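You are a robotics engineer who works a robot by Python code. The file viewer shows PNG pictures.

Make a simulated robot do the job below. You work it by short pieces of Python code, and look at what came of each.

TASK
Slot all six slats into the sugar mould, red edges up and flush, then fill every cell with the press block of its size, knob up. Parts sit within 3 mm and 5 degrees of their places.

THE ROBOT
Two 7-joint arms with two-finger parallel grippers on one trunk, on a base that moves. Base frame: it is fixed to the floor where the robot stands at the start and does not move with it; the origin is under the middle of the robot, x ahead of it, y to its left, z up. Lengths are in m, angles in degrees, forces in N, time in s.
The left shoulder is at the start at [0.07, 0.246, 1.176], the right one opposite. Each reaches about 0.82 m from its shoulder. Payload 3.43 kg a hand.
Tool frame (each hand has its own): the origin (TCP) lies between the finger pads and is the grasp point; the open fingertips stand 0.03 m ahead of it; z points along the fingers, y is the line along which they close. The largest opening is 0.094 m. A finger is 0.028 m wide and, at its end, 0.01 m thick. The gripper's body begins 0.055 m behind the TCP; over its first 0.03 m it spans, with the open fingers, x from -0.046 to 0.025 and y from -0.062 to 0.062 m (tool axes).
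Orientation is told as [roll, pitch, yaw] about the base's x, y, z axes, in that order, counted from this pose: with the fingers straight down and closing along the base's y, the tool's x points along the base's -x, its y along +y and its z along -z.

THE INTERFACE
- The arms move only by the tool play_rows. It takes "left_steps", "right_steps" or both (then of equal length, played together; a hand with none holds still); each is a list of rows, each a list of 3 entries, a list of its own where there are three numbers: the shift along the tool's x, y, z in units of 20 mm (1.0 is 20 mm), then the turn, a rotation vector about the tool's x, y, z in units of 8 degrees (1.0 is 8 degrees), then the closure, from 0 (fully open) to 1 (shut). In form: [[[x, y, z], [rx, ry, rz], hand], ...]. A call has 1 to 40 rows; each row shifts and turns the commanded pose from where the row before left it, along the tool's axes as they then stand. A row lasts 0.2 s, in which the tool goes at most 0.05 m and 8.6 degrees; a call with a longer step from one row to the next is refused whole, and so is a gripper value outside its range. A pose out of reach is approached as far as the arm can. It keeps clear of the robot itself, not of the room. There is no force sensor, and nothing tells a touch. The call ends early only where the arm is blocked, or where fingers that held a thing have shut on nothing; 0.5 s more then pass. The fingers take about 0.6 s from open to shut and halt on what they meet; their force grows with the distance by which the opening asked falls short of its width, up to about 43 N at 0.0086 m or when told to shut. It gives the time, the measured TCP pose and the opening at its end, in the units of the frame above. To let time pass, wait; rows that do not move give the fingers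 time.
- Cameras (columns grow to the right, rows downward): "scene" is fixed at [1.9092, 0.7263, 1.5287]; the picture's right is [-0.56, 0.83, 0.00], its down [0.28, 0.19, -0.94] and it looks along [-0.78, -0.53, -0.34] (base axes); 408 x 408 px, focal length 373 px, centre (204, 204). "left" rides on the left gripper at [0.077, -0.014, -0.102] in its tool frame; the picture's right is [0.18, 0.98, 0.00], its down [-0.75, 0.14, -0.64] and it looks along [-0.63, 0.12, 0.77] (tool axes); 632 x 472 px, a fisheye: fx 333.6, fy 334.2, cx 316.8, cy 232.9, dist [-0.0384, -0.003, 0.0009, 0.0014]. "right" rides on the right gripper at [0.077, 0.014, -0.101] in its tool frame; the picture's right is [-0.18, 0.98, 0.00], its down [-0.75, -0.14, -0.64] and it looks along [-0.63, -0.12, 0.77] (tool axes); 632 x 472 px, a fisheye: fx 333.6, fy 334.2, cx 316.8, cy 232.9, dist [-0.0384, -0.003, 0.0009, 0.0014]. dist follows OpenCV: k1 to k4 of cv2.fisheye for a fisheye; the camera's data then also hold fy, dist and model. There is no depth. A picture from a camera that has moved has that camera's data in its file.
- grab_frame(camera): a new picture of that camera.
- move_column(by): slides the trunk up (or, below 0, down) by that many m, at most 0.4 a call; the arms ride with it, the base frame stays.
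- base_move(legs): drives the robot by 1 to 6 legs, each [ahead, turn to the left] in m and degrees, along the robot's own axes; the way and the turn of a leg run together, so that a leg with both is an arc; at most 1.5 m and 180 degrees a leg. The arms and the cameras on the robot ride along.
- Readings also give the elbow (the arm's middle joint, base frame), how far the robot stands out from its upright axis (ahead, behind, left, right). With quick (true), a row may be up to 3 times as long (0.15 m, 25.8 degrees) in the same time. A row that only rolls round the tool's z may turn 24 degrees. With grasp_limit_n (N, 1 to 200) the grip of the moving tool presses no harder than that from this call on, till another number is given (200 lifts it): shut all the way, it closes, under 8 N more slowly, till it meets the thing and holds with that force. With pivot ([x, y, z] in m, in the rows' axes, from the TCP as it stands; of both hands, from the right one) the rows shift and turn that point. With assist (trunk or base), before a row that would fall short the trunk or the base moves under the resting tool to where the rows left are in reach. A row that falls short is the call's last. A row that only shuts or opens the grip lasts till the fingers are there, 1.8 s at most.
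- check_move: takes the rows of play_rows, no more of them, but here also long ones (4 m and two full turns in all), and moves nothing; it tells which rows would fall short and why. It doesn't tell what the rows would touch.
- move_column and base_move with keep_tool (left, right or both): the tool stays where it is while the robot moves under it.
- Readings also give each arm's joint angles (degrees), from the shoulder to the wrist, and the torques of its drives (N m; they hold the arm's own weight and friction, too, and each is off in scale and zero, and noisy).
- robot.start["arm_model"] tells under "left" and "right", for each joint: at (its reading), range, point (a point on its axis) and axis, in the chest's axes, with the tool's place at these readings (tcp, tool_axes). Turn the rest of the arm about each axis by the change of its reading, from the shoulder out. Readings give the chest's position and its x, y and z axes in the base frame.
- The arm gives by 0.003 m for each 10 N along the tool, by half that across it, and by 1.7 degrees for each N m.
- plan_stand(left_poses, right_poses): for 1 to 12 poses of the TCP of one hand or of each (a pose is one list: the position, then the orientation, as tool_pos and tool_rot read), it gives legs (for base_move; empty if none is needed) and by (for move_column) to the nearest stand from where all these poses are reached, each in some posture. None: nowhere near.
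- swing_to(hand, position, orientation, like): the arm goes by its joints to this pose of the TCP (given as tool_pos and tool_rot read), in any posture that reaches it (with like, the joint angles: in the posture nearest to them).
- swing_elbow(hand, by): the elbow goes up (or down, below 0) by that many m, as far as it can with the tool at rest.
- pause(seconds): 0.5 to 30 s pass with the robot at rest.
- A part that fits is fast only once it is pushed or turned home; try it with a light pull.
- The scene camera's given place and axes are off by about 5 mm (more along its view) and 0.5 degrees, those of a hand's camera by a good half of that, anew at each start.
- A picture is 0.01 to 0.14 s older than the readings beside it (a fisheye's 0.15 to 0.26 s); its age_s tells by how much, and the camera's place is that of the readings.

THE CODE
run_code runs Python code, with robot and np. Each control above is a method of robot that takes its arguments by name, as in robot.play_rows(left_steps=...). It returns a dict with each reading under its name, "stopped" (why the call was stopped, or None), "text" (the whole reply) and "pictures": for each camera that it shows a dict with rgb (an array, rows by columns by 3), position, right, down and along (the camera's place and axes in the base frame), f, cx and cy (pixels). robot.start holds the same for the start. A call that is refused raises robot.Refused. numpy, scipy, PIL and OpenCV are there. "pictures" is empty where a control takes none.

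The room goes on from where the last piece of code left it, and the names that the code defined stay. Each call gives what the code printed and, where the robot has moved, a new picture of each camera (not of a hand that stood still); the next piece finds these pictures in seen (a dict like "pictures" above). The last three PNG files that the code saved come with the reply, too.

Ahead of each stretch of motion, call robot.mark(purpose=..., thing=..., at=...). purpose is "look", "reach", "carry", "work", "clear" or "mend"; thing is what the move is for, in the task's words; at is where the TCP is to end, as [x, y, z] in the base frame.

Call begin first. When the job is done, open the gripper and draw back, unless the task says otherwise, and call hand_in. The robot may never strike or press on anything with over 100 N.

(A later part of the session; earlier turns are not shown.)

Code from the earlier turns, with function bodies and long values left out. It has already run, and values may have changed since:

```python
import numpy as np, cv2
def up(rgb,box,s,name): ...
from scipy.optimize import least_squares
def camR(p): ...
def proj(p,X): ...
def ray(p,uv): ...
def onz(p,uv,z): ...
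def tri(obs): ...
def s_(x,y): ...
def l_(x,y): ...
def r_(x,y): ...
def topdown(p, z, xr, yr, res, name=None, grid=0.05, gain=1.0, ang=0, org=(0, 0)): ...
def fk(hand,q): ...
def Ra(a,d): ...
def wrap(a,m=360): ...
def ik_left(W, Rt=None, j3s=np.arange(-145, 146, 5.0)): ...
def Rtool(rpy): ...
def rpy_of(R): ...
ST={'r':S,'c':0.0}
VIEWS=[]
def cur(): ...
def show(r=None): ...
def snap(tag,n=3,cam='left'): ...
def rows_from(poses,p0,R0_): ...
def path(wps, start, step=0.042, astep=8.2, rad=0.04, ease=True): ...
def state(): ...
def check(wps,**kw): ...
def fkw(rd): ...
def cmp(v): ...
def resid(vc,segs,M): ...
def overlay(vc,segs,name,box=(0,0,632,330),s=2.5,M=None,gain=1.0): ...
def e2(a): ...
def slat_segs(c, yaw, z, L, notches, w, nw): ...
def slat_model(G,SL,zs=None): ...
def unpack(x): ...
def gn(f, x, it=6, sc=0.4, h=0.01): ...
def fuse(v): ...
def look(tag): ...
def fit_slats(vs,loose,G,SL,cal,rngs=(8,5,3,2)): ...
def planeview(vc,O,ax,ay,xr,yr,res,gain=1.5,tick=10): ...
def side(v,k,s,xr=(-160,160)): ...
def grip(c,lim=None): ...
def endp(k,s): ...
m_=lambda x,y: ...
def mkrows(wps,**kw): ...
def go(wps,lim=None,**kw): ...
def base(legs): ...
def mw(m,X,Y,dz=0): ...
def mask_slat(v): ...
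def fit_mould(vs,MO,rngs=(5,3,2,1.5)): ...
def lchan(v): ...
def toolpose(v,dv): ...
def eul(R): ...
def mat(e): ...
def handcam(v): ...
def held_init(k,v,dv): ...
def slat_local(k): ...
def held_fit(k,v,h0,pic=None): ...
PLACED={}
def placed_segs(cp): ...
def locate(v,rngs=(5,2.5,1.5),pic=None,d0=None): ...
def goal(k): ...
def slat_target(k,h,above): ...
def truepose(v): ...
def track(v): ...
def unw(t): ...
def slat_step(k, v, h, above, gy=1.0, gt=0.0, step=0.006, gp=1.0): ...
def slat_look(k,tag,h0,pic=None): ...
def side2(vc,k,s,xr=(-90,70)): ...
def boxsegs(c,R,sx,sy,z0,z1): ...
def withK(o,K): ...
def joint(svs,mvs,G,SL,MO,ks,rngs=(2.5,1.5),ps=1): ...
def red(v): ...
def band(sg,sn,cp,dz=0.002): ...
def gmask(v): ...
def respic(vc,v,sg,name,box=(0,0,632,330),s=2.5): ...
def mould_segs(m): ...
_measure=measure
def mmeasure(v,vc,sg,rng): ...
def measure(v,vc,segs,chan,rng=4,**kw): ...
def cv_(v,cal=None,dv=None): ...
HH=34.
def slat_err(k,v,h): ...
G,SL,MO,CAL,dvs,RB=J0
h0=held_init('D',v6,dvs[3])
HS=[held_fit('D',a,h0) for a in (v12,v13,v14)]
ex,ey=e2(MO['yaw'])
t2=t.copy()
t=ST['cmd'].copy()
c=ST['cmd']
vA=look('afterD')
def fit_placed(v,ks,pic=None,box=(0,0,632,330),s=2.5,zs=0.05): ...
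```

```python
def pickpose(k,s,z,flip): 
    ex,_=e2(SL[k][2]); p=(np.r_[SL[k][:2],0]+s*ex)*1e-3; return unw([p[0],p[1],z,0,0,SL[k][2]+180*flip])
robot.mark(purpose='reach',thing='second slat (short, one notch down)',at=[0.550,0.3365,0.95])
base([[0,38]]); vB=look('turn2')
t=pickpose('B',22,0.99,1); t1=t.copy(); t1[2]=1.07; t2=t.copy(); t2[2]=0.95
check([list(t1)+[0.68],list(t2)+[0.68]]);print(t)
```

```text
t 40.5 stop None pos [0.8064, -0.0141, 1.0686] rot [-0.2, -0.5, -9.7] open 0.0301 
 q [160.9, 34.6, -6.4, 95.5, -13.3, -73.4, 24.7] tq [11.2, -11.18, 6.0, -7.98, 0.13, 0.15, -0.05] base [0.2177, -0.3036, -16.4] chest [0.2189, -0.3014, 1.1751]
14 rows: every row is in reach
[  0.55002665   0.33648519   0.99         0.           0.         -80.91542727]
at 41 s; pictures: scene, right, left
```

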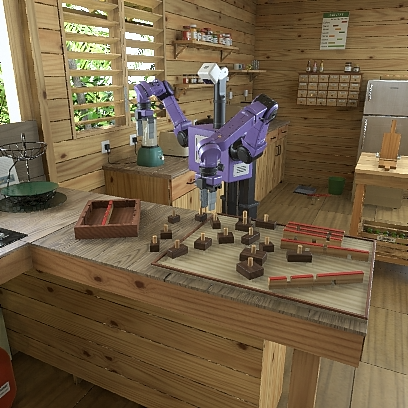

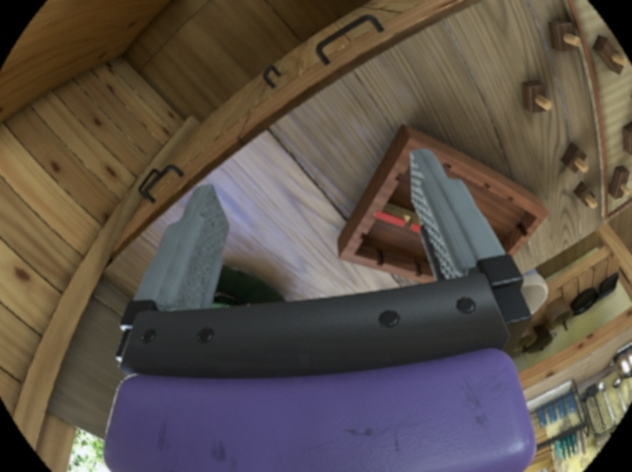

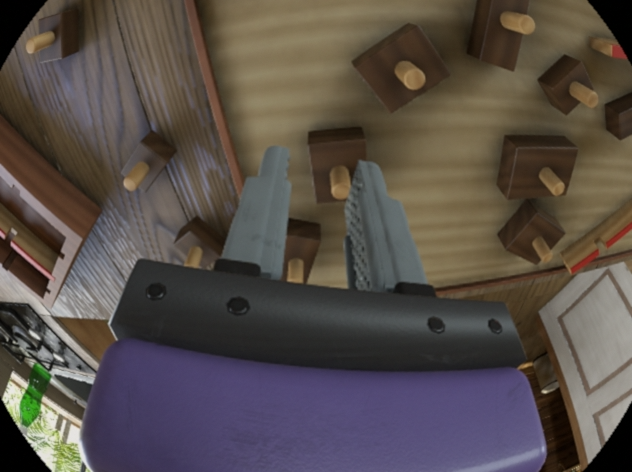

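```python
t1[2]=1.05
go([list(t1)+[0.68],list(t)+[0.68]],rad=0.06)
INTRAY=['A','B','C','E','F']
def locate_tray(v,pic=None,ks=None):
    sg,sn=slat_model(G,{k:SL[k] for k in (ks or INTRAY)}); sg=band(sg,sn,v['position']); d=np.zeros(6)
    for rng in (7,3,2):
        M=measure(v,cv_(v,None,d),sg,red(v),rng,sign=sn,thr=6,margin=1.5)
        d,r,sd=gn(lambda d:(resid(cv_(v,None,d),sg,M)+RB,d/[.08,.08,1,3,3,.6]),d,sc=0.3)
    v['dv']=d; print('tray',d.round(2),len(M),np.median(abs(r)).round(2))
    if pic: overlay(cv_(v,None,d),sg,pic)
v=look('aboveB'); locate_tray(v); e=track(v)
```

```text
t 44.2 stop None pos [0.5471, 0.334, 0.9831] rot [0.3, -0.5, -80.8] open 0.0301 
 q [162.2, 36.2, -80.0, 95.8, 31.4, -55.4, -143.0] tq [3.3, -20.25, -0.93, -7.91, 0.16, 0.12, -0.11] base [0.2177, -0.3036, -16.5] chest [0.2167, -0.3031, 1.1758]
 rows 13 err mm [-2.9 -2.5 -6.9] deg [ 0.3  -0.5   0.12]
tray [ 0.02 -0.1   0.05  0.33 -0.04  0.19] 611 0.14
true-cmd [-1.69 -2.53 -6.16] [ 0.35 -0.4   0.16]
at 45 s; pictures: scene, left
```

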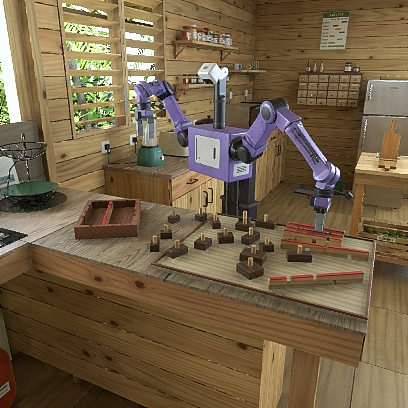

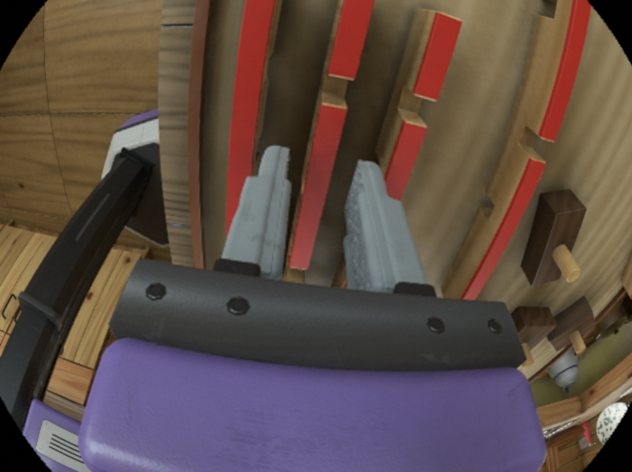

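```python
def sync():
    s=state(); s[5]=ST['cmd'][5]+wrap(s[5]-ST['cmd'][5]); ST['cmd']=s
def base(legs):
    a=ST['r']; r=robot.base_move(legs=legs); ST['r']=r; show()
    ST['cmd'][5]+=wrap(r['robot x, y, heading'][2]-a['robot x, y, heading'][2]); sync()
    if r['stopped']: print(r['text']); raise RuntimeError('stopped')
sync(); e=track(v)
def pick_slat(k,s,flip,e):
    t=pickpose(k,s,0.9505,flip); t[:3]-=0.0008*e2(t[5])[1]; t[:3]-=e[:3]
    go([list(t)+[0.68]],step=0.014); grip(1); INTRAY.remove(k)
pick_slat('B',22,1,e)
v=look('gripB'); mask_slat(v); locate_tray(v); h0=held_init('B',v,v['dv']); print(h0.round(2)); h=held_fit('B',v,h0,'a.png')
```

```text
true-cmd [ 0.84 -0.14  0.84] [ 0.05 -0.    0.04]
t 46.0 stop None pos [0.5509, 0.3385, 0.9489] rot [0.1, 0.0, -80.9] open 0.0301 
 q [157.3, 40.1, -77.9, 94.5, 34.8, -51.6, -146.8] tq [4.2, -19.29, -1.67, -7.22, 0.14, 0.14, -0.1] base [0.2177, -0.3036, -16.5] chest [0.217, -0.3029, 1.1754]
 rows 4 err mm [ 2.5  2.  -0.8] deg [0.1  0.   0.02]
t 46.6 stop None pos [0.5504, 0.3384, 0.9487] rot [0.1, -0.1, -80.9] open 0.0108 
 q [157.3, 40.2, -77.9, 94.5, 34.8, -51.7, -146.8] tq [3.55, -18.8, -1.17, -8.07, 0.07, 0.04, -0.01] base [0.2177, -0.3036, -16.5] chest [0.217, -0.3029, 1.1754]
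tray [ 0.02 -0.01 -0.02  0.29 -0.32  1.15] 494 0.29
[ 23.04  -0.5   -9.33  -0.    -0.08 179.95]
held B [ 22.98   0.86  -9.34   0.    -0.08 179.71  -0.2 ] 159 0.07
at 47 s; pictures: scene, left, a.png
```

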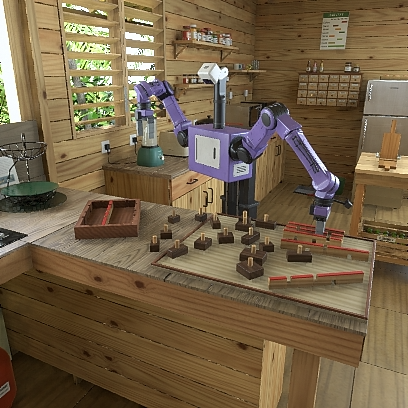

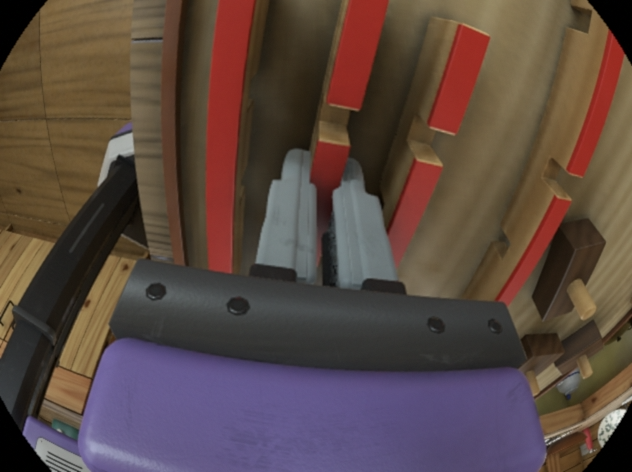

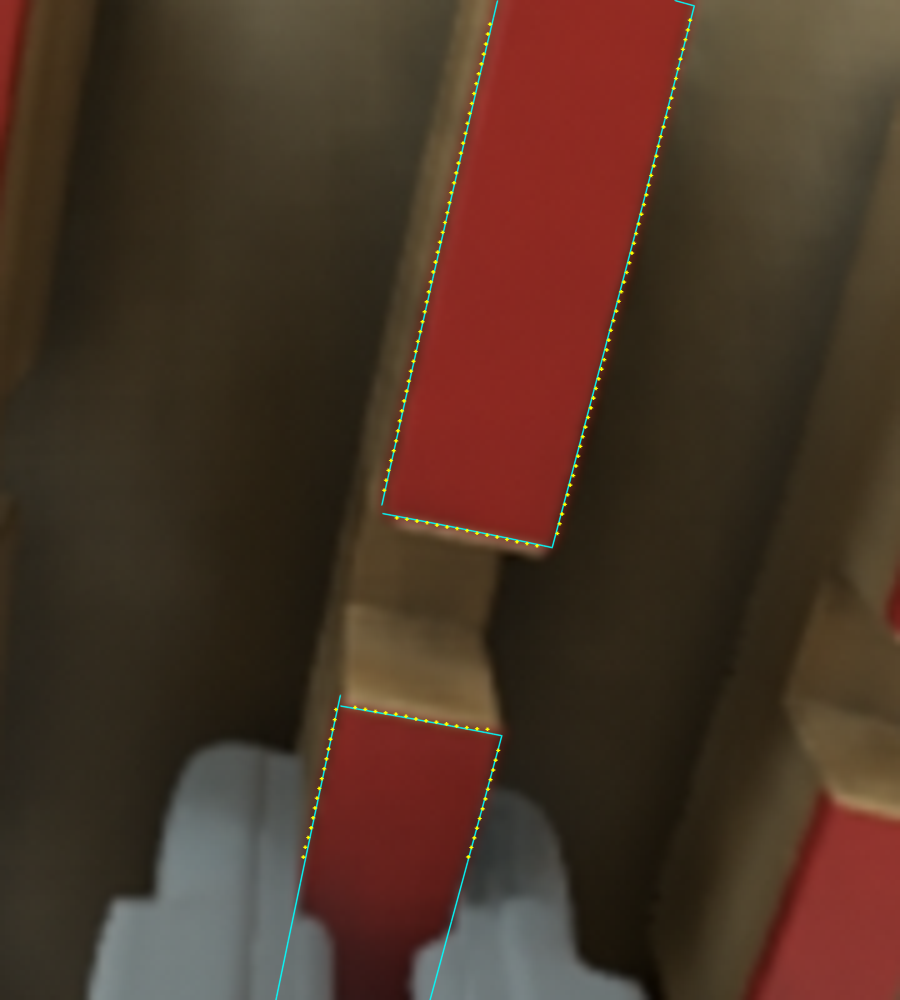

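```python
vgB=v
robot.mark(purpose='carry',thing='second slat into the sugar mould',at=list(mw(MO,MO['XB'],23,9.3)))
c=ST['cmd']
go([[c[0],c[1],1.045,0,0,c[5],1],[0.82,0.03,1.07,0,0,-13,1]],rad=0.025)
vC=look('carryB')
base([[0,-35]])
v=look('overB'); mask_slat(v); locate(v); fit_placed(v,['D'],'a.png')
def edge_lines(v,h):
    o=handcam(v); oc=cv_(o); m=np.ones((472,632),bool); m[:172,290:410]=False; o['_m']=m; out=[]
    pit=h[4]*np.sign(np.cos(np.radians(h[5])))
    for s,dz in ((1,0),(-1,-2.5)):
        zf=lambda x:h[2]+dz-np.radians(pit)*(x-h[0])
        sg=np.array([[[-80,0.9+6*s,zf(-80)],[-10,0.9+6*s,zf(-10)]]])*1e-3
        M=measure(o,oc,sg,red(v),3,sign=[np.array([0,-s,0])],thr=12,spacing=1.5); X=onz(oc,M[:,2:4],zf(-80+70*M[:,1])*1e-3)*1e3
        r=least_squares(lambda p:p[0]+p[1]*(X[:,0]+45)-X[:,1],[6*s,0],loss='cauchy',f_scale=0.05); out+=[r.x[0]-6*s,np.degrees(r.x[1])]
    return np.round(out,2)
hD=HS[-1]
for a in VIEWS:
    if a['tag'] in ('gripD','liftD','turn1','drive1','overM1','hoverD','hoverD3','inD3'): print(a['tag'],edge_lines(a,hD))
for a in (vgB,vC,v): print(a['tag'],edge_lines(a,h))
```

```text
t 50.3 stop None pos [0.8201, 0.0291, 1.069] rot [0.1, 0.1, -13.3] open 0.0108 
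 q [134.1, -7.0, -51.1, 89.2, 64.1, -80.3, -30.2] tq [14.44, -4.1, -4.72, -7.36, 0.17, 0.1, -0.08] base [0.2177, -0.3036, -16.5] chest [0.2168, -0.3028, 1.1755]
 rows 13 err mm [ 0.1 -0.9 -1. ] deg [ 0.1  0.1 -0.3]
t 53.2 stop None pos [0.9002, -0.382, 1.069] rot [0.1, 0.1, -48.9] open 0.0108 
 q [134.1, -6.8, -51.0, 89.1, 63.9, -80.2, -30.2] tq [14.05, -4.45, -5.07, -8.27, 0.13, 0.11, -0.1] base [0.2186, -0.3006, -51.9] chest [0.2168, -0.3034, 1.1755]
locate [ 0.11 -0.07  0.01  0.18 -1.31 -0.68] 654 0.12
D off (X,Y,yaw,z) [0.24 0.44 0.04 0.02]
183 0.19
gripD [ 1.05 -0.07  0.96 -0.08]
liftD [ 1.12 -0.33  0.98 -0.15]
turn1 [ 1.08 -0.11  1.05 -0.31]
drive1 [ 1.21 -0.02  1.07 -0.33]
overM1 [ 1.03 -0.15  0.94 -0.34]
hoverD [ 0.92 -0.21  1.   -0.17]
hoverD3 [ 0.93 -0.11  0.96 -0.13]
inD3 [ 0.98 -0.07  0.97 -0.12]
gripB [ 1.3  -0.33  1.17 -0.29]
carryB [ 1.15 -0.36  1.03 -0.24]
overB [ 1.16 -0.22  1.04 -0.27]
at 54 s; pictures: scene, right, left, a.png
```

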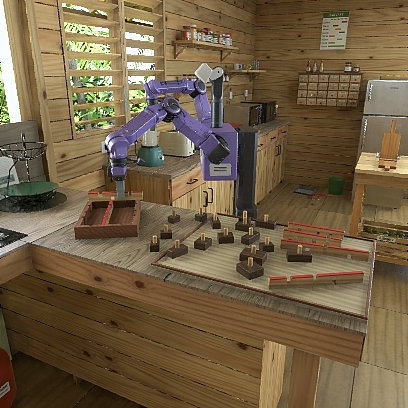

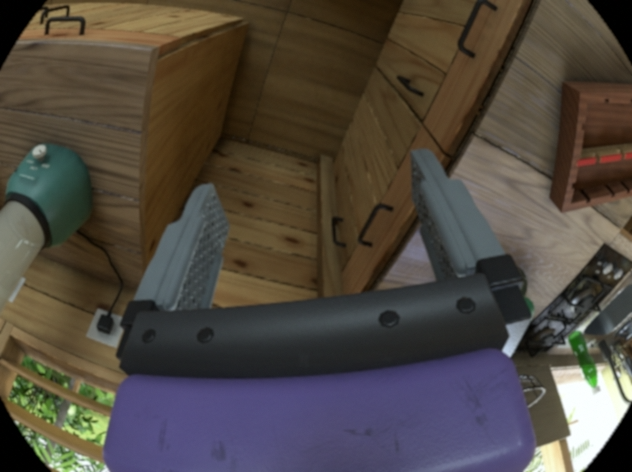

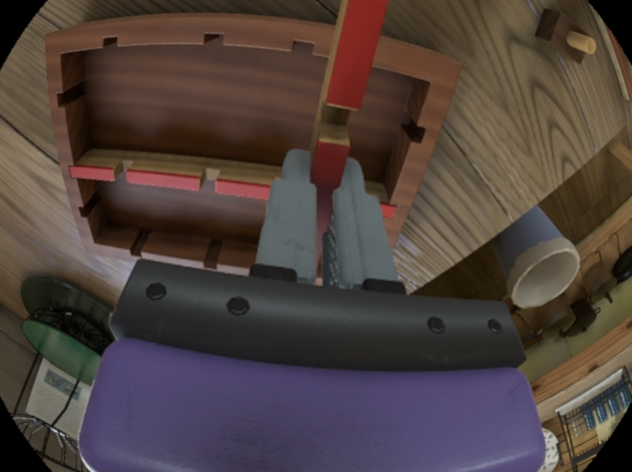

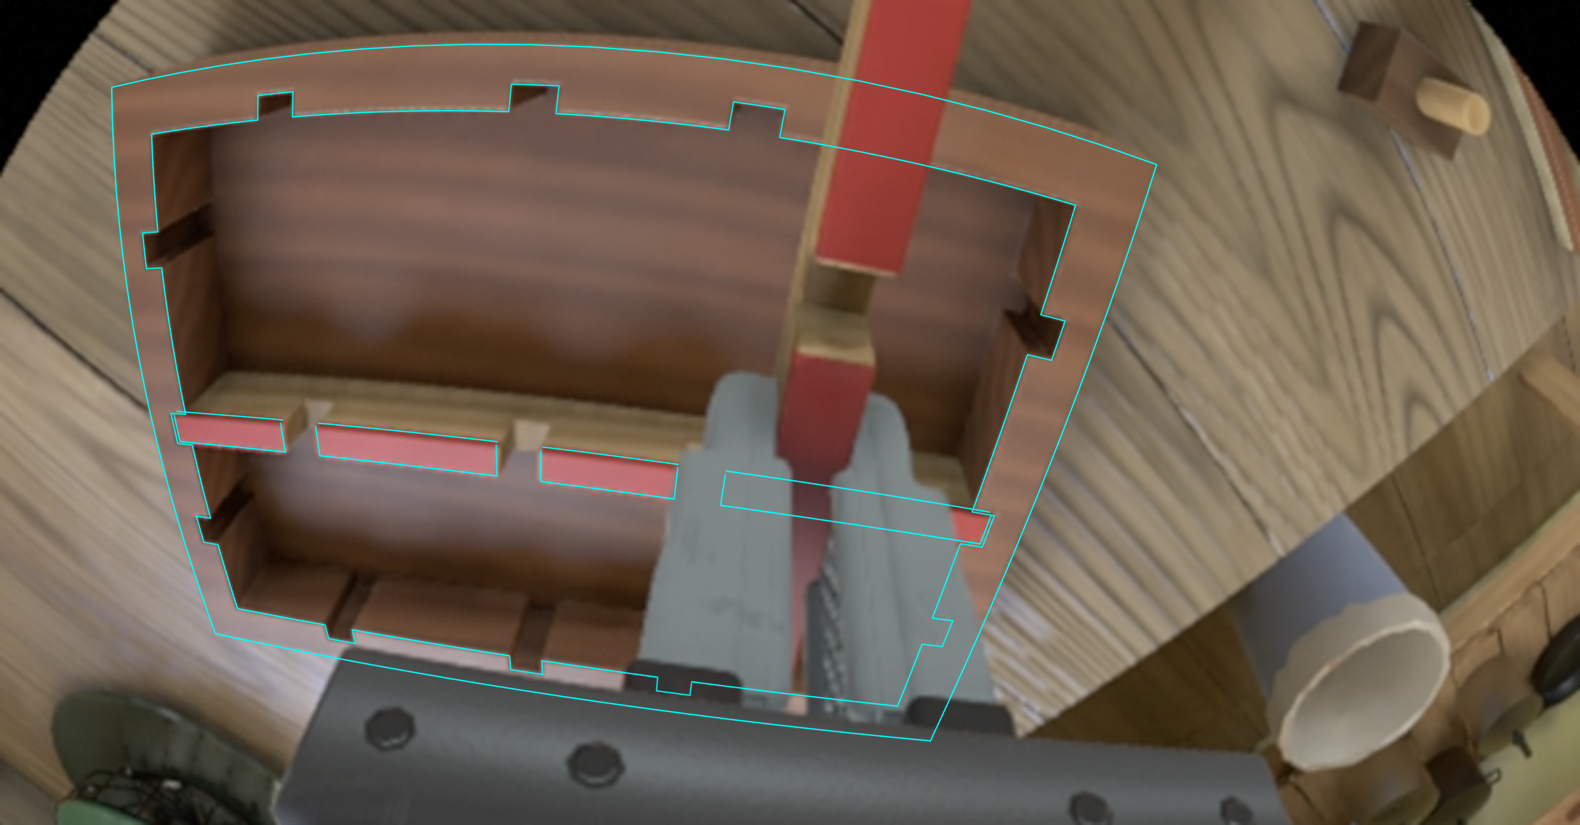

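```python
PLACED['D']=np.r_[goal('D'),0.]+[0.28,0.35,0,0]
def placed_vis(vc,X,i): return np.ones(len(X),bool)
def locate(v,rngs=(5,2.5,1.5),pic=None,d0=None,use=True,quiet=False):
    sg=mould_segs(MO); d=np.zeros(6) if d0 is None else d0.copy(); use=use and len(PLACED)>0
    # grooves that hold a slat give no clean edge
    bad=[]
    for k in PLACED:
        j='CAB'.find(k); b=6+3*j if j>=0 else 19+3*'EDF'.find(k); bad+=[b+i+o for i in range(3) for o in (0,28)]
    if use: ps,pn=placed_segs(v['position'])
    for rng in rngs:
        vc=cv_(v,None,d); M=mmeasure(v,vc,sg,rng); M=M[~np.isin(M[:,0],bad)]
        M2=_measure(v,vc,ps,red(v),rng+.5,sign=pn,thr=6,margin=2,spacing=3) if use else []
        def f(d):
            vc=cv_(v,None,d); return np.r_[resid(vc,sg,M),(resid(vc,ps,M2)+RB) if use else []],d/[.08,.08,1,3,3,.6]
        d,r,sd=gn(f,d,sc=0.3)
    v['dv']=d
    if not quiet: print('locate',d.round(2),len(M),len(M2),np.median(abs(r)).round(2))
    if pic: overlay(cv_(v,None,d),np.r_[sg,ps] if use else sg,pic,gain=1.3)
    return d
def debias(h):
    h=h.copy(); h[5]+=0.18; h[1]+=np.radians(0.18)*(h[0]+45)-0.15; return h
def slat_look(k,tag,h0,pic=None):
    v=look(tag); mask_slat(v); HS.append(held_fit(k,v,h0)); h=debias(np.mean([a for a in HS[-5:] if abs(a[5]-HS[-1][5])<0.25 and abs(a[0]-HS[-1][0])<0.3],0)); locate(v,pic=pic); slat_err(k,v,h); track(v); return v,h
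def slat_step(k,v,h,above,gy=1.0,gt=0.0,step=0.006,gp=1.0,aim=(0,0),via=None):
    X,Y,a=goal(k); Rg=mat([0,0,MO['yaw']+a]); p,U=toolpose(v,v['dv'])
    R=Rg.T@U@mat(h[3:]); rp=eul(R); c=Rg.T@(p+U@h[:3]*1e-3-mw(MO,X,Y))*1e3
    gpt=-mat(h[3:]).T@h[:3]; R2=mat(rp*[1-gt,1-gt,1]); b=c+R@gpt+R2@(np.array([gpt[0],0,-HH])-gpt)-[gpt[0]+aim[0],aim[1],0]
    t=ST['cmd'].copy(); t[:3]+=Rg@(np.array([-gp*b[0],-gp*b[1],above-b[2]]))*1e-3; t[5]-=gy*rp[2]
    s=np.sign(np.cos(np.radians(h[5]))); t[3:5]-=gt*s*rp[:2]; t[6]=1; w=[list(t)]
    if via is not None: t1=t.copy(); t1[2]+=(via-above)*1e-3; w=[list(t1)]+w
    go(w,step=step)
HS=[held_fit('B',a,h0) for a in (vC,v)]; h=debias(np.mean(HS,0)); locate(v); slat_err('B',v,h)
slat_step('B',v,h,16,gt=1,step=0.02,aim=(0.35,-0.15),via=45); v,h=slat_look('B','hoverB1',h0)
slat_step('B',v,h,5,gt=0.5,aim=(0.35,-0.15),gp=0.9); v,h=slat_look('B','hoverB2',h0,'a.png')
```

```text
held B [ 23.07   0.73  -9.33   0.    -0.08 179.71  -0.22] 160 0.07
held B [ 23.02   0.81  -9.35   0.    -0.07 179.77  -0.19] 159 0.08
locate [ 0.12 -0.07  0.01  0.16 -1.35 -0.67] 635 121 0.12
bottom mid (along,across,above rim) [ 35.67 -18.18  75.83] ends across -17.24 -19.11 ends z 75.5 76.1 rpy [-0.22 -0.15 -0.5 ]
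t 55.3 stop None pos [0.9109, -0.4204, 1.0086] rot [0.1, -0.2, -48.3] open 0.0108 
 q [125.8, -5.6, -47.0, 84.0, 66.0, -74.6, -28.6] tq [15.28, -4.08, -5.18, -6.85, 0.17, -0.01, -0.11] base [0.2186, -0.3006, -51.9] chest [0.2171, -0.3031, 1.1762]
 rows 5 err mm [ 0.7 -0.1 -0.5] deg [ 0.22 -0.15  0.1 ]
held B [ 23.02   0.79  -9.35   0.    -0.08 179.76  -0.2 ] 159 0.06
locate [ 0.06 -0.07  0.02 -0.88 -0.45 -0.8 ] 665 182 0.18
bottom mid (along,across,above rim) [ 0.87 -0.25 16.23] ends across -0.22 -0.27 ends z 16.3 16.1 rpy [-0.12  0.05 -0.01]
true-cmd [ 0.09 -0.31 -0.92] [ 0.23 -0.08  0.19]
t 56.8 stop None pos [0.9101, -0.4194, 0.9976] rot [0.1, -0.2, -48.3] open 0.0108 
 q [124.8, -5.4, -46.5, 84.1, 66.1, -73.2, -29.3] tq [15.89, -3.75, -4.63, -6.77, 0.11, 0.14, -0.05] base [0.2186, -0.3006, -51.9] chest [0.217, -0.3031, 1.1762]
 rows 2 err mm [-0.3  1.3 -0.3] deg [ 0.27 -0.18  0.09]
held B [ 23.03   0.82  -9.34   0.    -0.08 179.77  -0.2 ] 159 0.07
locate [ 0.06 -0.02  0.04 -0.11 -1.43 -0.32] 651 189 0.17
bottom mid (along,across,above rim) [0.47 0.43 5.28] ends across 0.42 0.45 ends z 5.4 5.2 rpy [-0.11  0.05  0.01]
true-cmd [-0.44 -0.68 -0.66] [ 0.28 -0.1   0.19]
at 57 s; pictures: scene, left, a.png
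```

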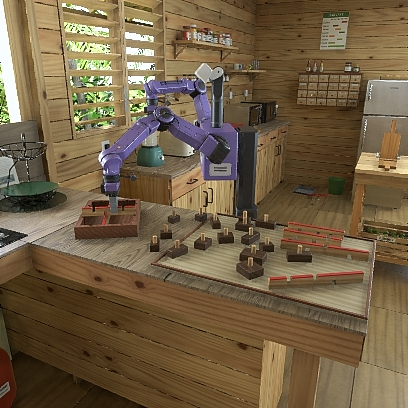

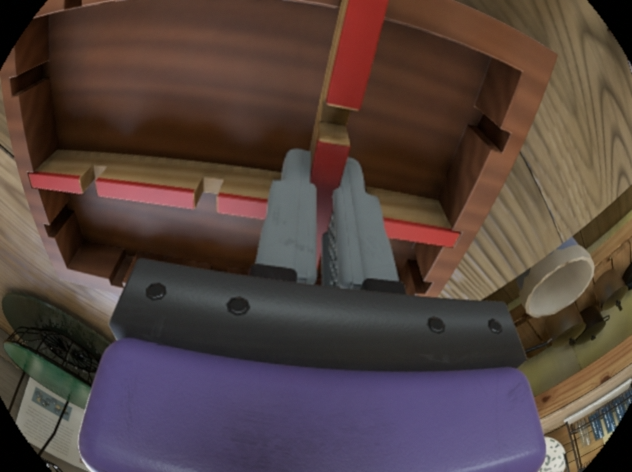

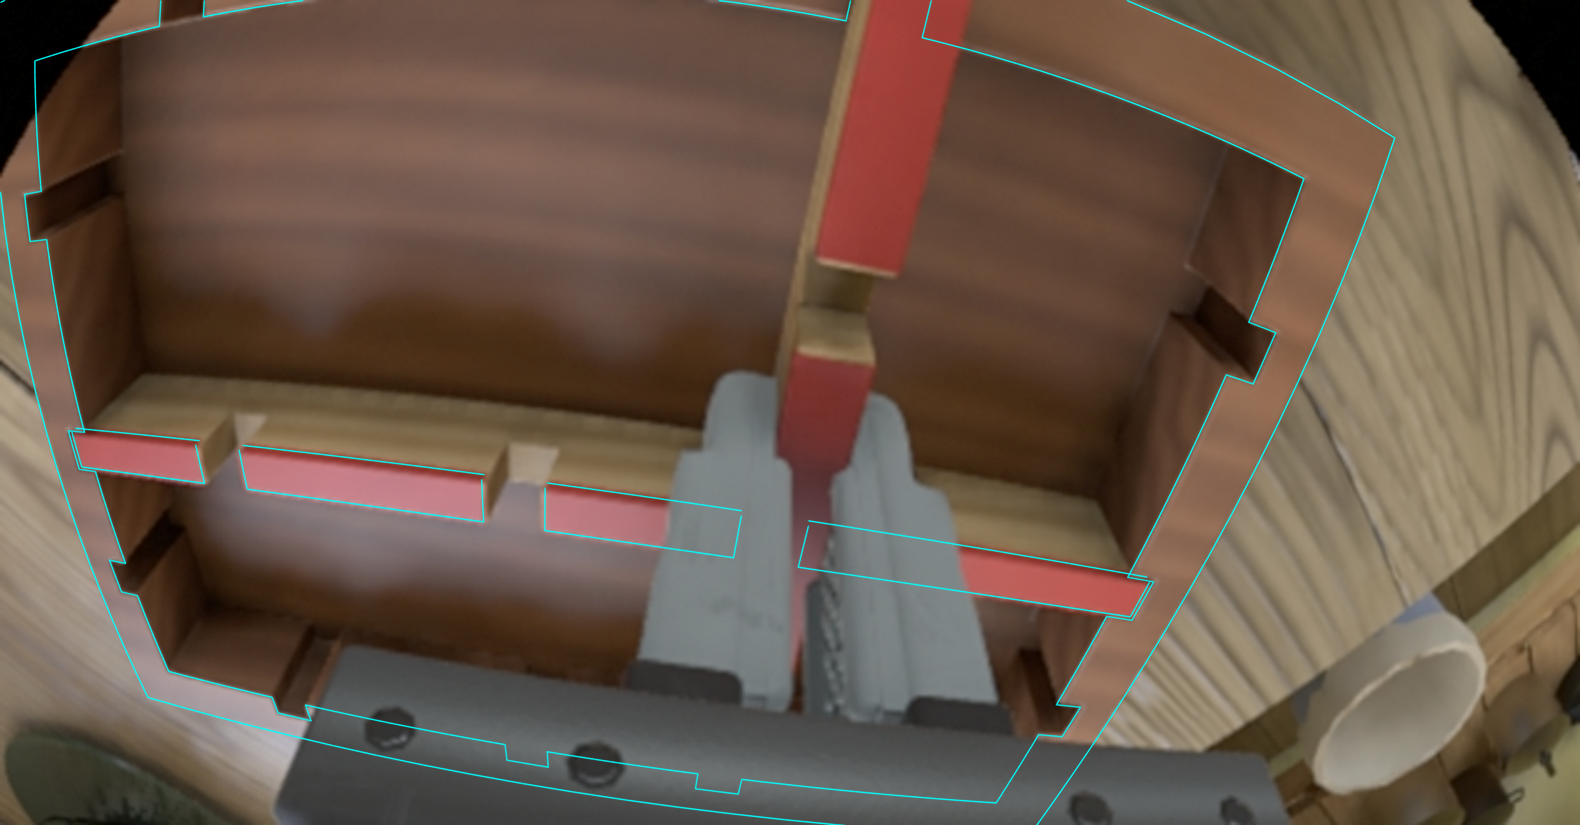

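```python
slat_step('B',v,h,-2.5,aim=(0.35,-0.15),gp=0.8,via=3,step=0.002); v,h=slat_look('B','inB1',h0)
```

```text
t 58.7 stop None pos [0.9122, -0.4198, 0.9896] rot [0.1, -0.1, -48.3] open 0.0108 
 q [124.0, -4.9, -46.1, 83.8, 66.1, -72.4, -29.7] tq [15.72, -3.47, -4.87, -7.34, 0.15, 0.11, -0.09] base [0.2186, -0.3006, -51.9] chest [0.2172, -0.3032, 1.1762]
 rows 5 err mm [ 1.4  0.7 -0.5] deg [ 0.27 -0.08  0.1 ]
held B [ 23.02   0.84  -9.34   0.    -0.08 179.79  -0.22] 159 0.05
locate [ 0.11 -0.07  0.03 -0.71 -1.54 -0.33] 613 193 0.19
bottom mid (along,across,above rim) [-0.12 -0.7  -2.25] ends across -0.75 -0.65 ends z -2.2 -2.3 rpy [-0.12  0.03  0.03]
true-cmd [ 0.38 -0.63 -0.43] [ 0.3  -0.09  0.21]
at 59 s; pictures: scene, left
```

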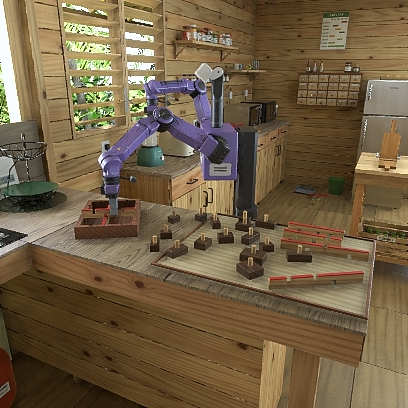

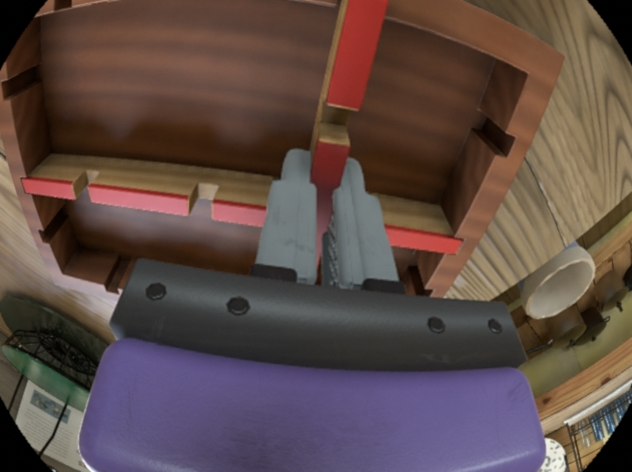

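```python
slat_step('B',v,h,-8,aim=(0.35,-0.25),gp=0.5,step=0.003); v,h=slat_look('B','inB2',h0)
if slat_err('B',v,h)[0][1][2]<-7:
    slat_step('B',v,h,-21,aim=(0.35,-0.25),gp=0.5,step=0.004,via=-14); v,h=slat_look('B','inB3',h0)
```

```text
t 59.9 stop None pos [0.9123, -0.4195, 0.9844] rot [0.1, -0.1, -48.2] open 0.0108 
 q [123.5, -4.7, -45.8, 83.8, 66.1, -71.6, -30.0] tq [15.8, -3.47, -4.63, -7.06, 0.09, 0.13, -0.06] base [0.2186, -0.3006, -51.9] chest [0.2172, -0.3032, 1.1762]
 rows 2 err mm [ 1.8  0.9 -0. ] deg [ 0.27 -0.08  0.23]
held B [ 23.03   0.86  -9.34   0.    -0.08 179.8   -0.22] 159 0.05
locate [ 0.08 -0.09  0.01 -1.21 -1.54 -0.08] 595 198 0.18
bottom mid (along,across,above rim) [-0.37 -0.75 -7.81] ends across -0.84 -0.66 ends z -7.7 -7.9 rpy [-0.13  0.05  0.05]
true-cmd [ 0.87 -0.84 -0.26] [ 0.31 -0.1   0.24]
bottom mid (along,across,above rim) [-0.37 -0.75 -7.81] ends across -0.84 -0.66 ends z -7.7 -7.9 rpy [-0.13  0.05  0.05]
t 61.8 stop None pos [0.9114, -0.4203, 0.9707] rot [0.1, -0.2, -48.3] open 0.0108 
 q [122.4, -4.4, -45.1, 84.1, 66.2, -69.6, -31.2] tq [15.54, -2.68, -5.04, -6.58, 0.04, -0.11, -0.05] base [0.2186, -0.3006, -51.9] chest [0.2171, -0.3032, 1.1762]
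 rows 5 err mm [ 1.3  0.  -0.5] deg [ 0.27 -0.18  0.17]
held B [ 23.02   0.87  -9.34   0.    -0.08 179.79  -0.21] 159 0.05
locate [ 0.07 -0.11 -0.   -1.09 -0.98 -0.58] 571 201 0.17
bottom mid (along,across,above rim) [  0.56  -0.05 -21.49] ends across -0.04 -0.05 ends z -21.3 -21.7 rpy [-0.16  0.12 -0.  ]
true-cmd [ 0.1  -0.69 -0.8 ] [ 0.33 -0.18  0.23]
at 62 s; pictures: scene, left
```

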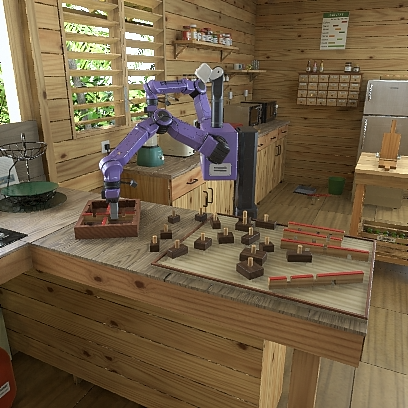

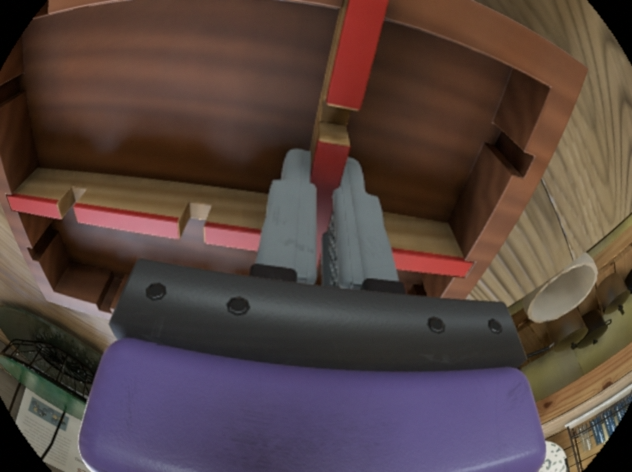

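```python
slat_step('B',v,h,-33.3,aim=(0.35,-0.25),gp=0.0,step=0.005)
robot.mark(purpose='clear',thing='second slat',at=[0.89,-0.42,1.07])
grip(0.68); c=ST['cmd']
go([[c[0],c[1],1.015,0,0,c[5],0.68],[0.89,-0.42,1.07,0,0,-65,0.68]],rad=0.02)
PLACED['B']=np.r_[goal('B'),0.]
v=look('afterB'); locate(v,use=False); fit_placed(v,['D','B'],'a.png')
```

```text
t 63.3 stop None pos [0.9123, -0.4189, 0.9596] rot [0.1, -0.2, -48.3] open 0.0108 
 q [121.3, -3.9, -44.5, 83.9, 66.2, -68.3, -31.8] tq [15.03, -2.36, -4.58, -5.91, -0.07, -0.19, -0.07] base [0.2186, -0.3006, -51.9] chest [0.2172, -0.3033, 1.1762]
 rows 4 err mm [2.2 1.4 0.1] deg [ 0.27 -0.18  0.17]
t 63.9 stop None pos [0.9106, -0.4189, 0.9592] rot [0.1, -0.1, -48.3] open 0.03 
 q [121.2, -4.0, -44.5, 83.9, 66.1, -68.3, -31.7] tq [15.87, -3.45, -4.93, -6.32, 0.18, 0.11, -0.11] base [0.2186, -0.3006, -51.9] chest [0.2169, -0.3031, 1.1762]
t 65.5 stop None pos [0.8919, -0.42, 1.0687] rot [0.2, 0.1, -64.8] open 0.03 
 q [134.6, -8.8, -46.9, 87.5, 62.5, -80.0, -40.6] tq [15.0, -4.23, -4.29, -7.43, 0.1, 0.08, -0.11] base [0.2187, -0.3006, -51.9] chest [0.2172, -0.3031, 1.176]
 rows 5 err mm [ 1.9  0.  -1.3] deg [0.2 0.1 0.2]
locate [ 0.02 -0.2   0.05 -1.74 -0.71 -0.  ] 808 0 0.16
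D off (X,Y,yaw,z) [-0.06  0.48  0.13  0.01]
B off (X,Y,yaw,z) [ 0.23  0.62 -0.04  0.  ]
409 0.16
at 66 s; pictures: scene, left, a.png
```

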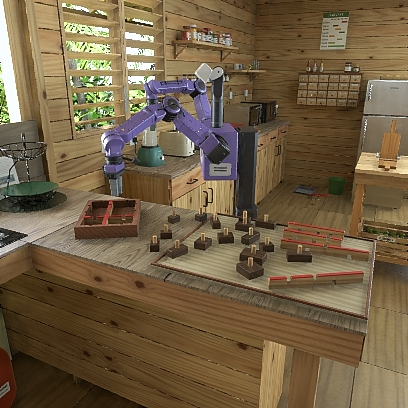

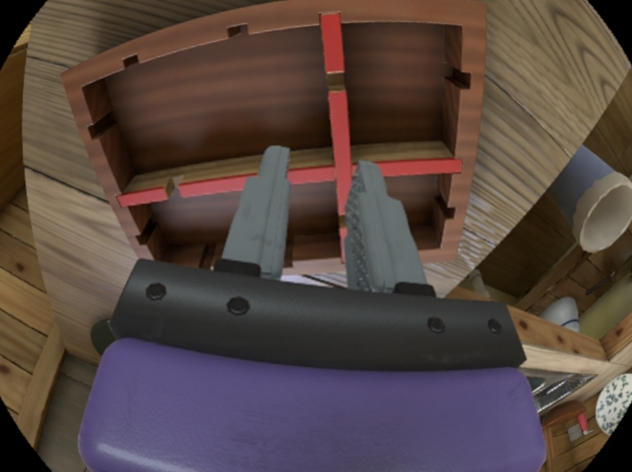

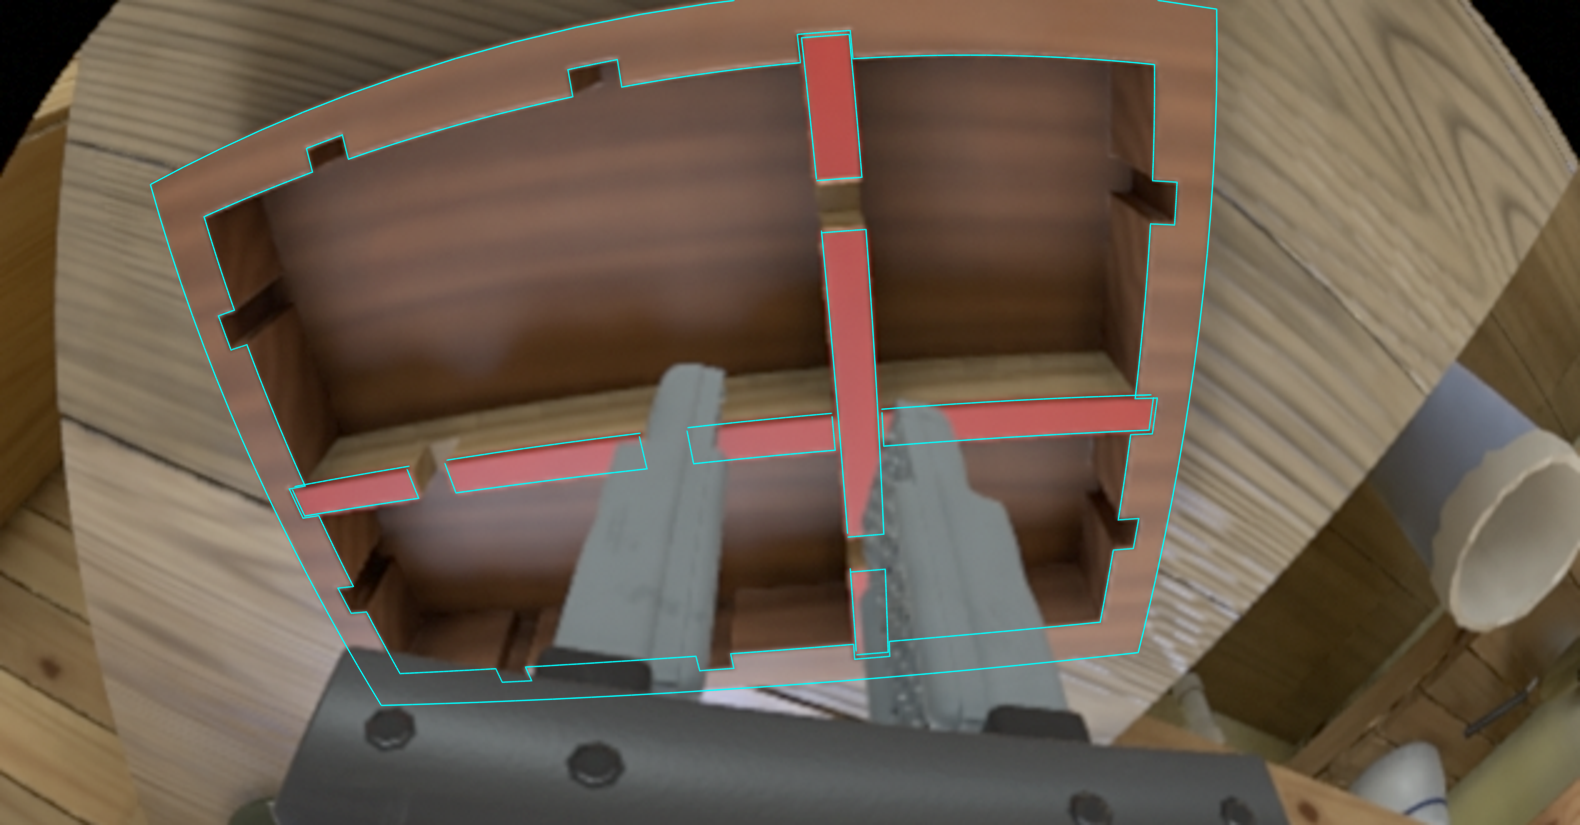

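```python
vD=v
robot.mark(purpose='reach',thing='third slat (long, one notch down)',at=list(pickpose('F',-31,0.95,1)[:3]))
def base(legs,**kw):
    s0=state(); r=robot.base_move(legs=legs,**kw); ST['r']=r; show()
    ST['cmd'][5]+=wrap(state()[5]-s0[5]); sync(); print(' edge clearance',(np.array([0.556,-0.376])-r['robot x, y, heading'][:2])@e2(9)[0][:2],r['stands out'])
    if r['stopped']: print(r['text']); raise RuntimeError('stopped')
base([[0,-34]],keep_tool='left')
```

```text
t 71.9 stop None pos [0.8892, -0.4243, 1.0696] rot [0.3, 0.0, -65.3] open 0.03 
 q [147.1, 17.4, -84.5, 103.3, 55.9, -72.0, -62.1] tq [5.58, -13.46, -3.94, -7.87, 0.13, 0.08, -0.05] base [0.2156, -0.3003, -86.6] chest [0.217, -0.3031, 1.1756]
 edge clearance 0.32436702213503943 [0.445, 0.272, 0.717, 0.457]
at 72 s; pictures: scene, right, left
```

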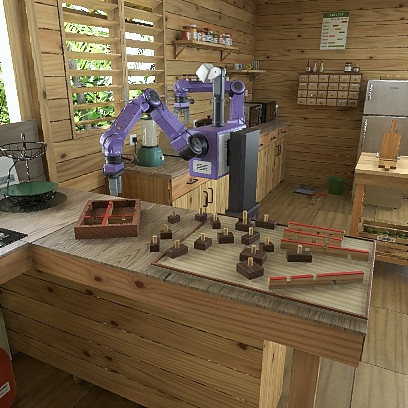

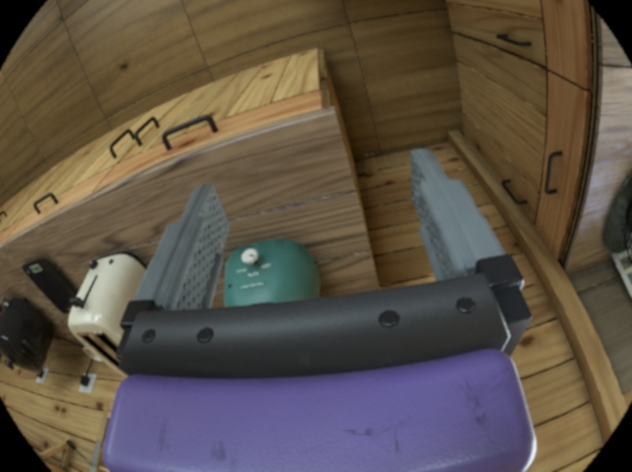

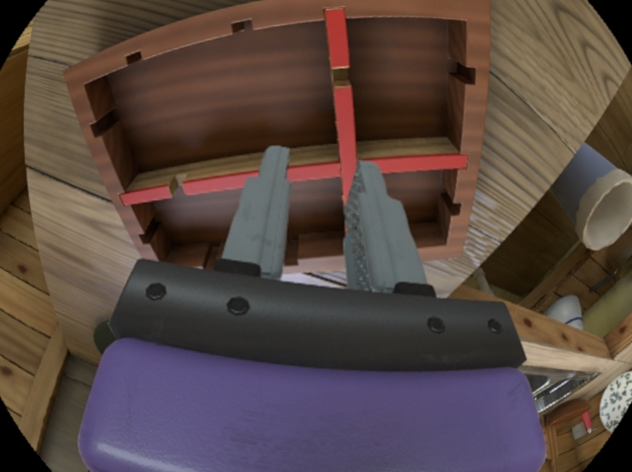

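```python
base([[-0.51,18]]); vE=look('back1')
t=pickpose('F',-31,0.992,1); t1=t.copy(); t1[2]=1.05; t2=t.copy(); t2[2]=0.95
check([list(t1)+[0.68],list(t2)+[0.68]]);print(t)
```

```text
t 75.4 stop None pos [0.778, 0.2988, 1.0711] rot [0.2, 0.1, -47.3] open 0.03 
 q [147.2, 17.4, -84.4, 103.3, 55.8, -72.0, -62.1] tq [5.73, -13.97, -3.88, -7.86, 0.18, 0.08, -0.09] base [0.1032, 0.2037, -68.4] chest [0.1029, 0.2055, 1.1757]
 edge clearance 0.3565402212376566 [0.444, 0.272, 0.717, 0.457]
8 rows: every row is in reach
[  0.90140488   0.41647116   0.992        0.           0.         -47.20498541]
at 76 s; pictures: scene, right, left
```

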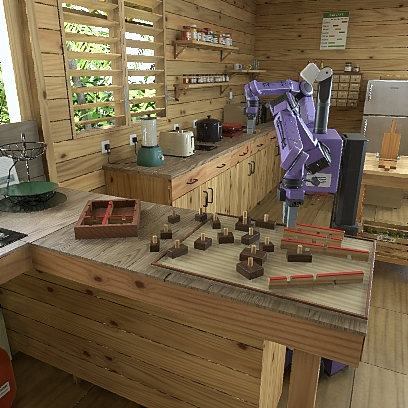

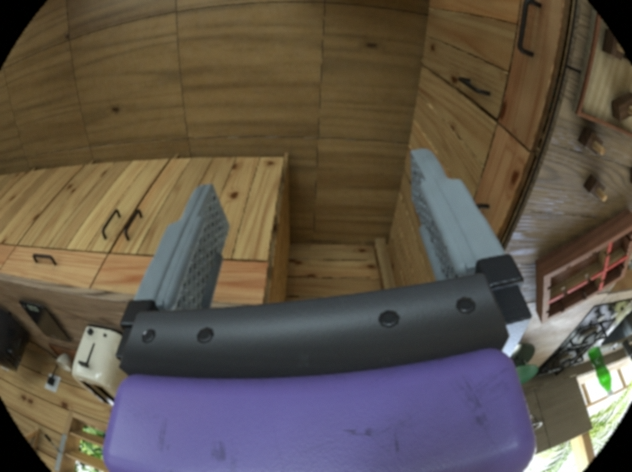

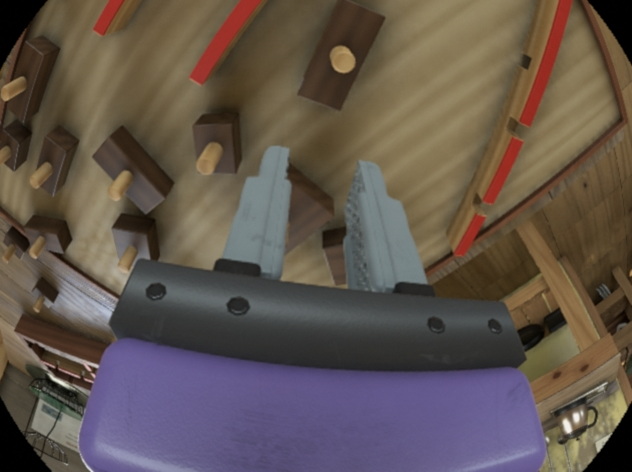

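```python
t1[2]=1.04
go([list(t1)+[0.68],list(t)+[0.68]],rad=0.05)
def refit_slat(v,k,pic=None):
    vc=cv_(v); x=np.array(SL[k],float); xi=x.copy()
    def sg(x): a,b=slat_model(G,{k:x}); return band(a,b,vc['position']),b
    for rng in (9,4,2):
        s_,n=sg(x); M=_measure(v,vc,s_,red(v),rng,sign=n,thr=6,margin=1.5)
        x,d,sd=gn(lambda x:(resid(vc,sg(x)[0],M)+RB,(x-xi)/5),x,sc=0.3)
    print(k,'moved by',(x-xi).round(2),len(M),np.median(abs(d)).round(2)); SL[k]=x
    if pic: overlay(vc,sg(x)[0],pic)
v=look('aboveF'); refit_slat(v,'F','a.png'); locate_tray(v,ks=['F']); e=track(v)
pick_slat('F',-31,1,e)
v=look('gripF'); v['dv']=np.zeros(6); h0=held_init('F',v,v['dv']); print(h0.round(2)); h=held_fit('F',v,h0); print(edge_lines(v,h))
```

```text
t 77.7 stop None pos [0.9024, 0.4147, 0.9916] rot [0.1, 0.2, -47.3] open 0.03 
 q [147.1, 56.8, -85.3, 57.8, 54.0, -79.6, -56.8] tq [3.16, -22.03, -2.69, -8.67, 0.11, 0.11, -0.13] base [0.1033, 0.2037, -68.4] chest [0.1033, 0.2048, 1.1756]
 rows 7 err mm [ 1.  -1.8 -0.4] deg [ 0.1  0.2 -0.1]
F moved by [ 2.37  0.5  -0.03] 172 0.07
tray [ 0.03  0.04  0.01  0.25 -0.18 -0.46] 172 0.09
true-cmd [ 1.4  -1.8  -0.86] [ 0.21  0.16 -0.03]
t 79.5 stop None pos [0.904, 0.4165, 0.9507] rot [0.2, 0.1, -47.3] open 0.03 
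 q [144.3, 60.8, -80.9, 56.7, 51.9, -74.7, -58.3] tq [2.68, -20.91, -2.66, -8.97, 0.1, 0.13, -0.08] base [0.1033, 0.2037, -68.4] chest [0.1034, 0.2048, 1.1756]
 rows 4 err mm [ 2.2 -1.7 -0.7] deg [ 0.2   0.1  -0.07]
t 80.1 stop None pos [0.9042, 0.4165, 0.9504] rot [0.2, 0.1, -47.3] open 0.0113 
 q [144.3, 60.9, -80.9, 56.6, 51.9, -74.7, -58.3] tq [3.14, -20.84, -2.67, -8.32, 0.18, 0.12, -0.15] base [0.1033, 0.2037, -68.4] chest [0.1034, 0.2049, 1.1756]
[ -31.97    0.48   -9.35    0.19    0.1  -179.92]
held F [ -31.47    1.02   -9.36    0.      0.1  -180.04   -0.17] 159 0.06
[ 1.11 -0.06  1.01 -0.03]
at 81 s; pictures: scene, left, a.png
```

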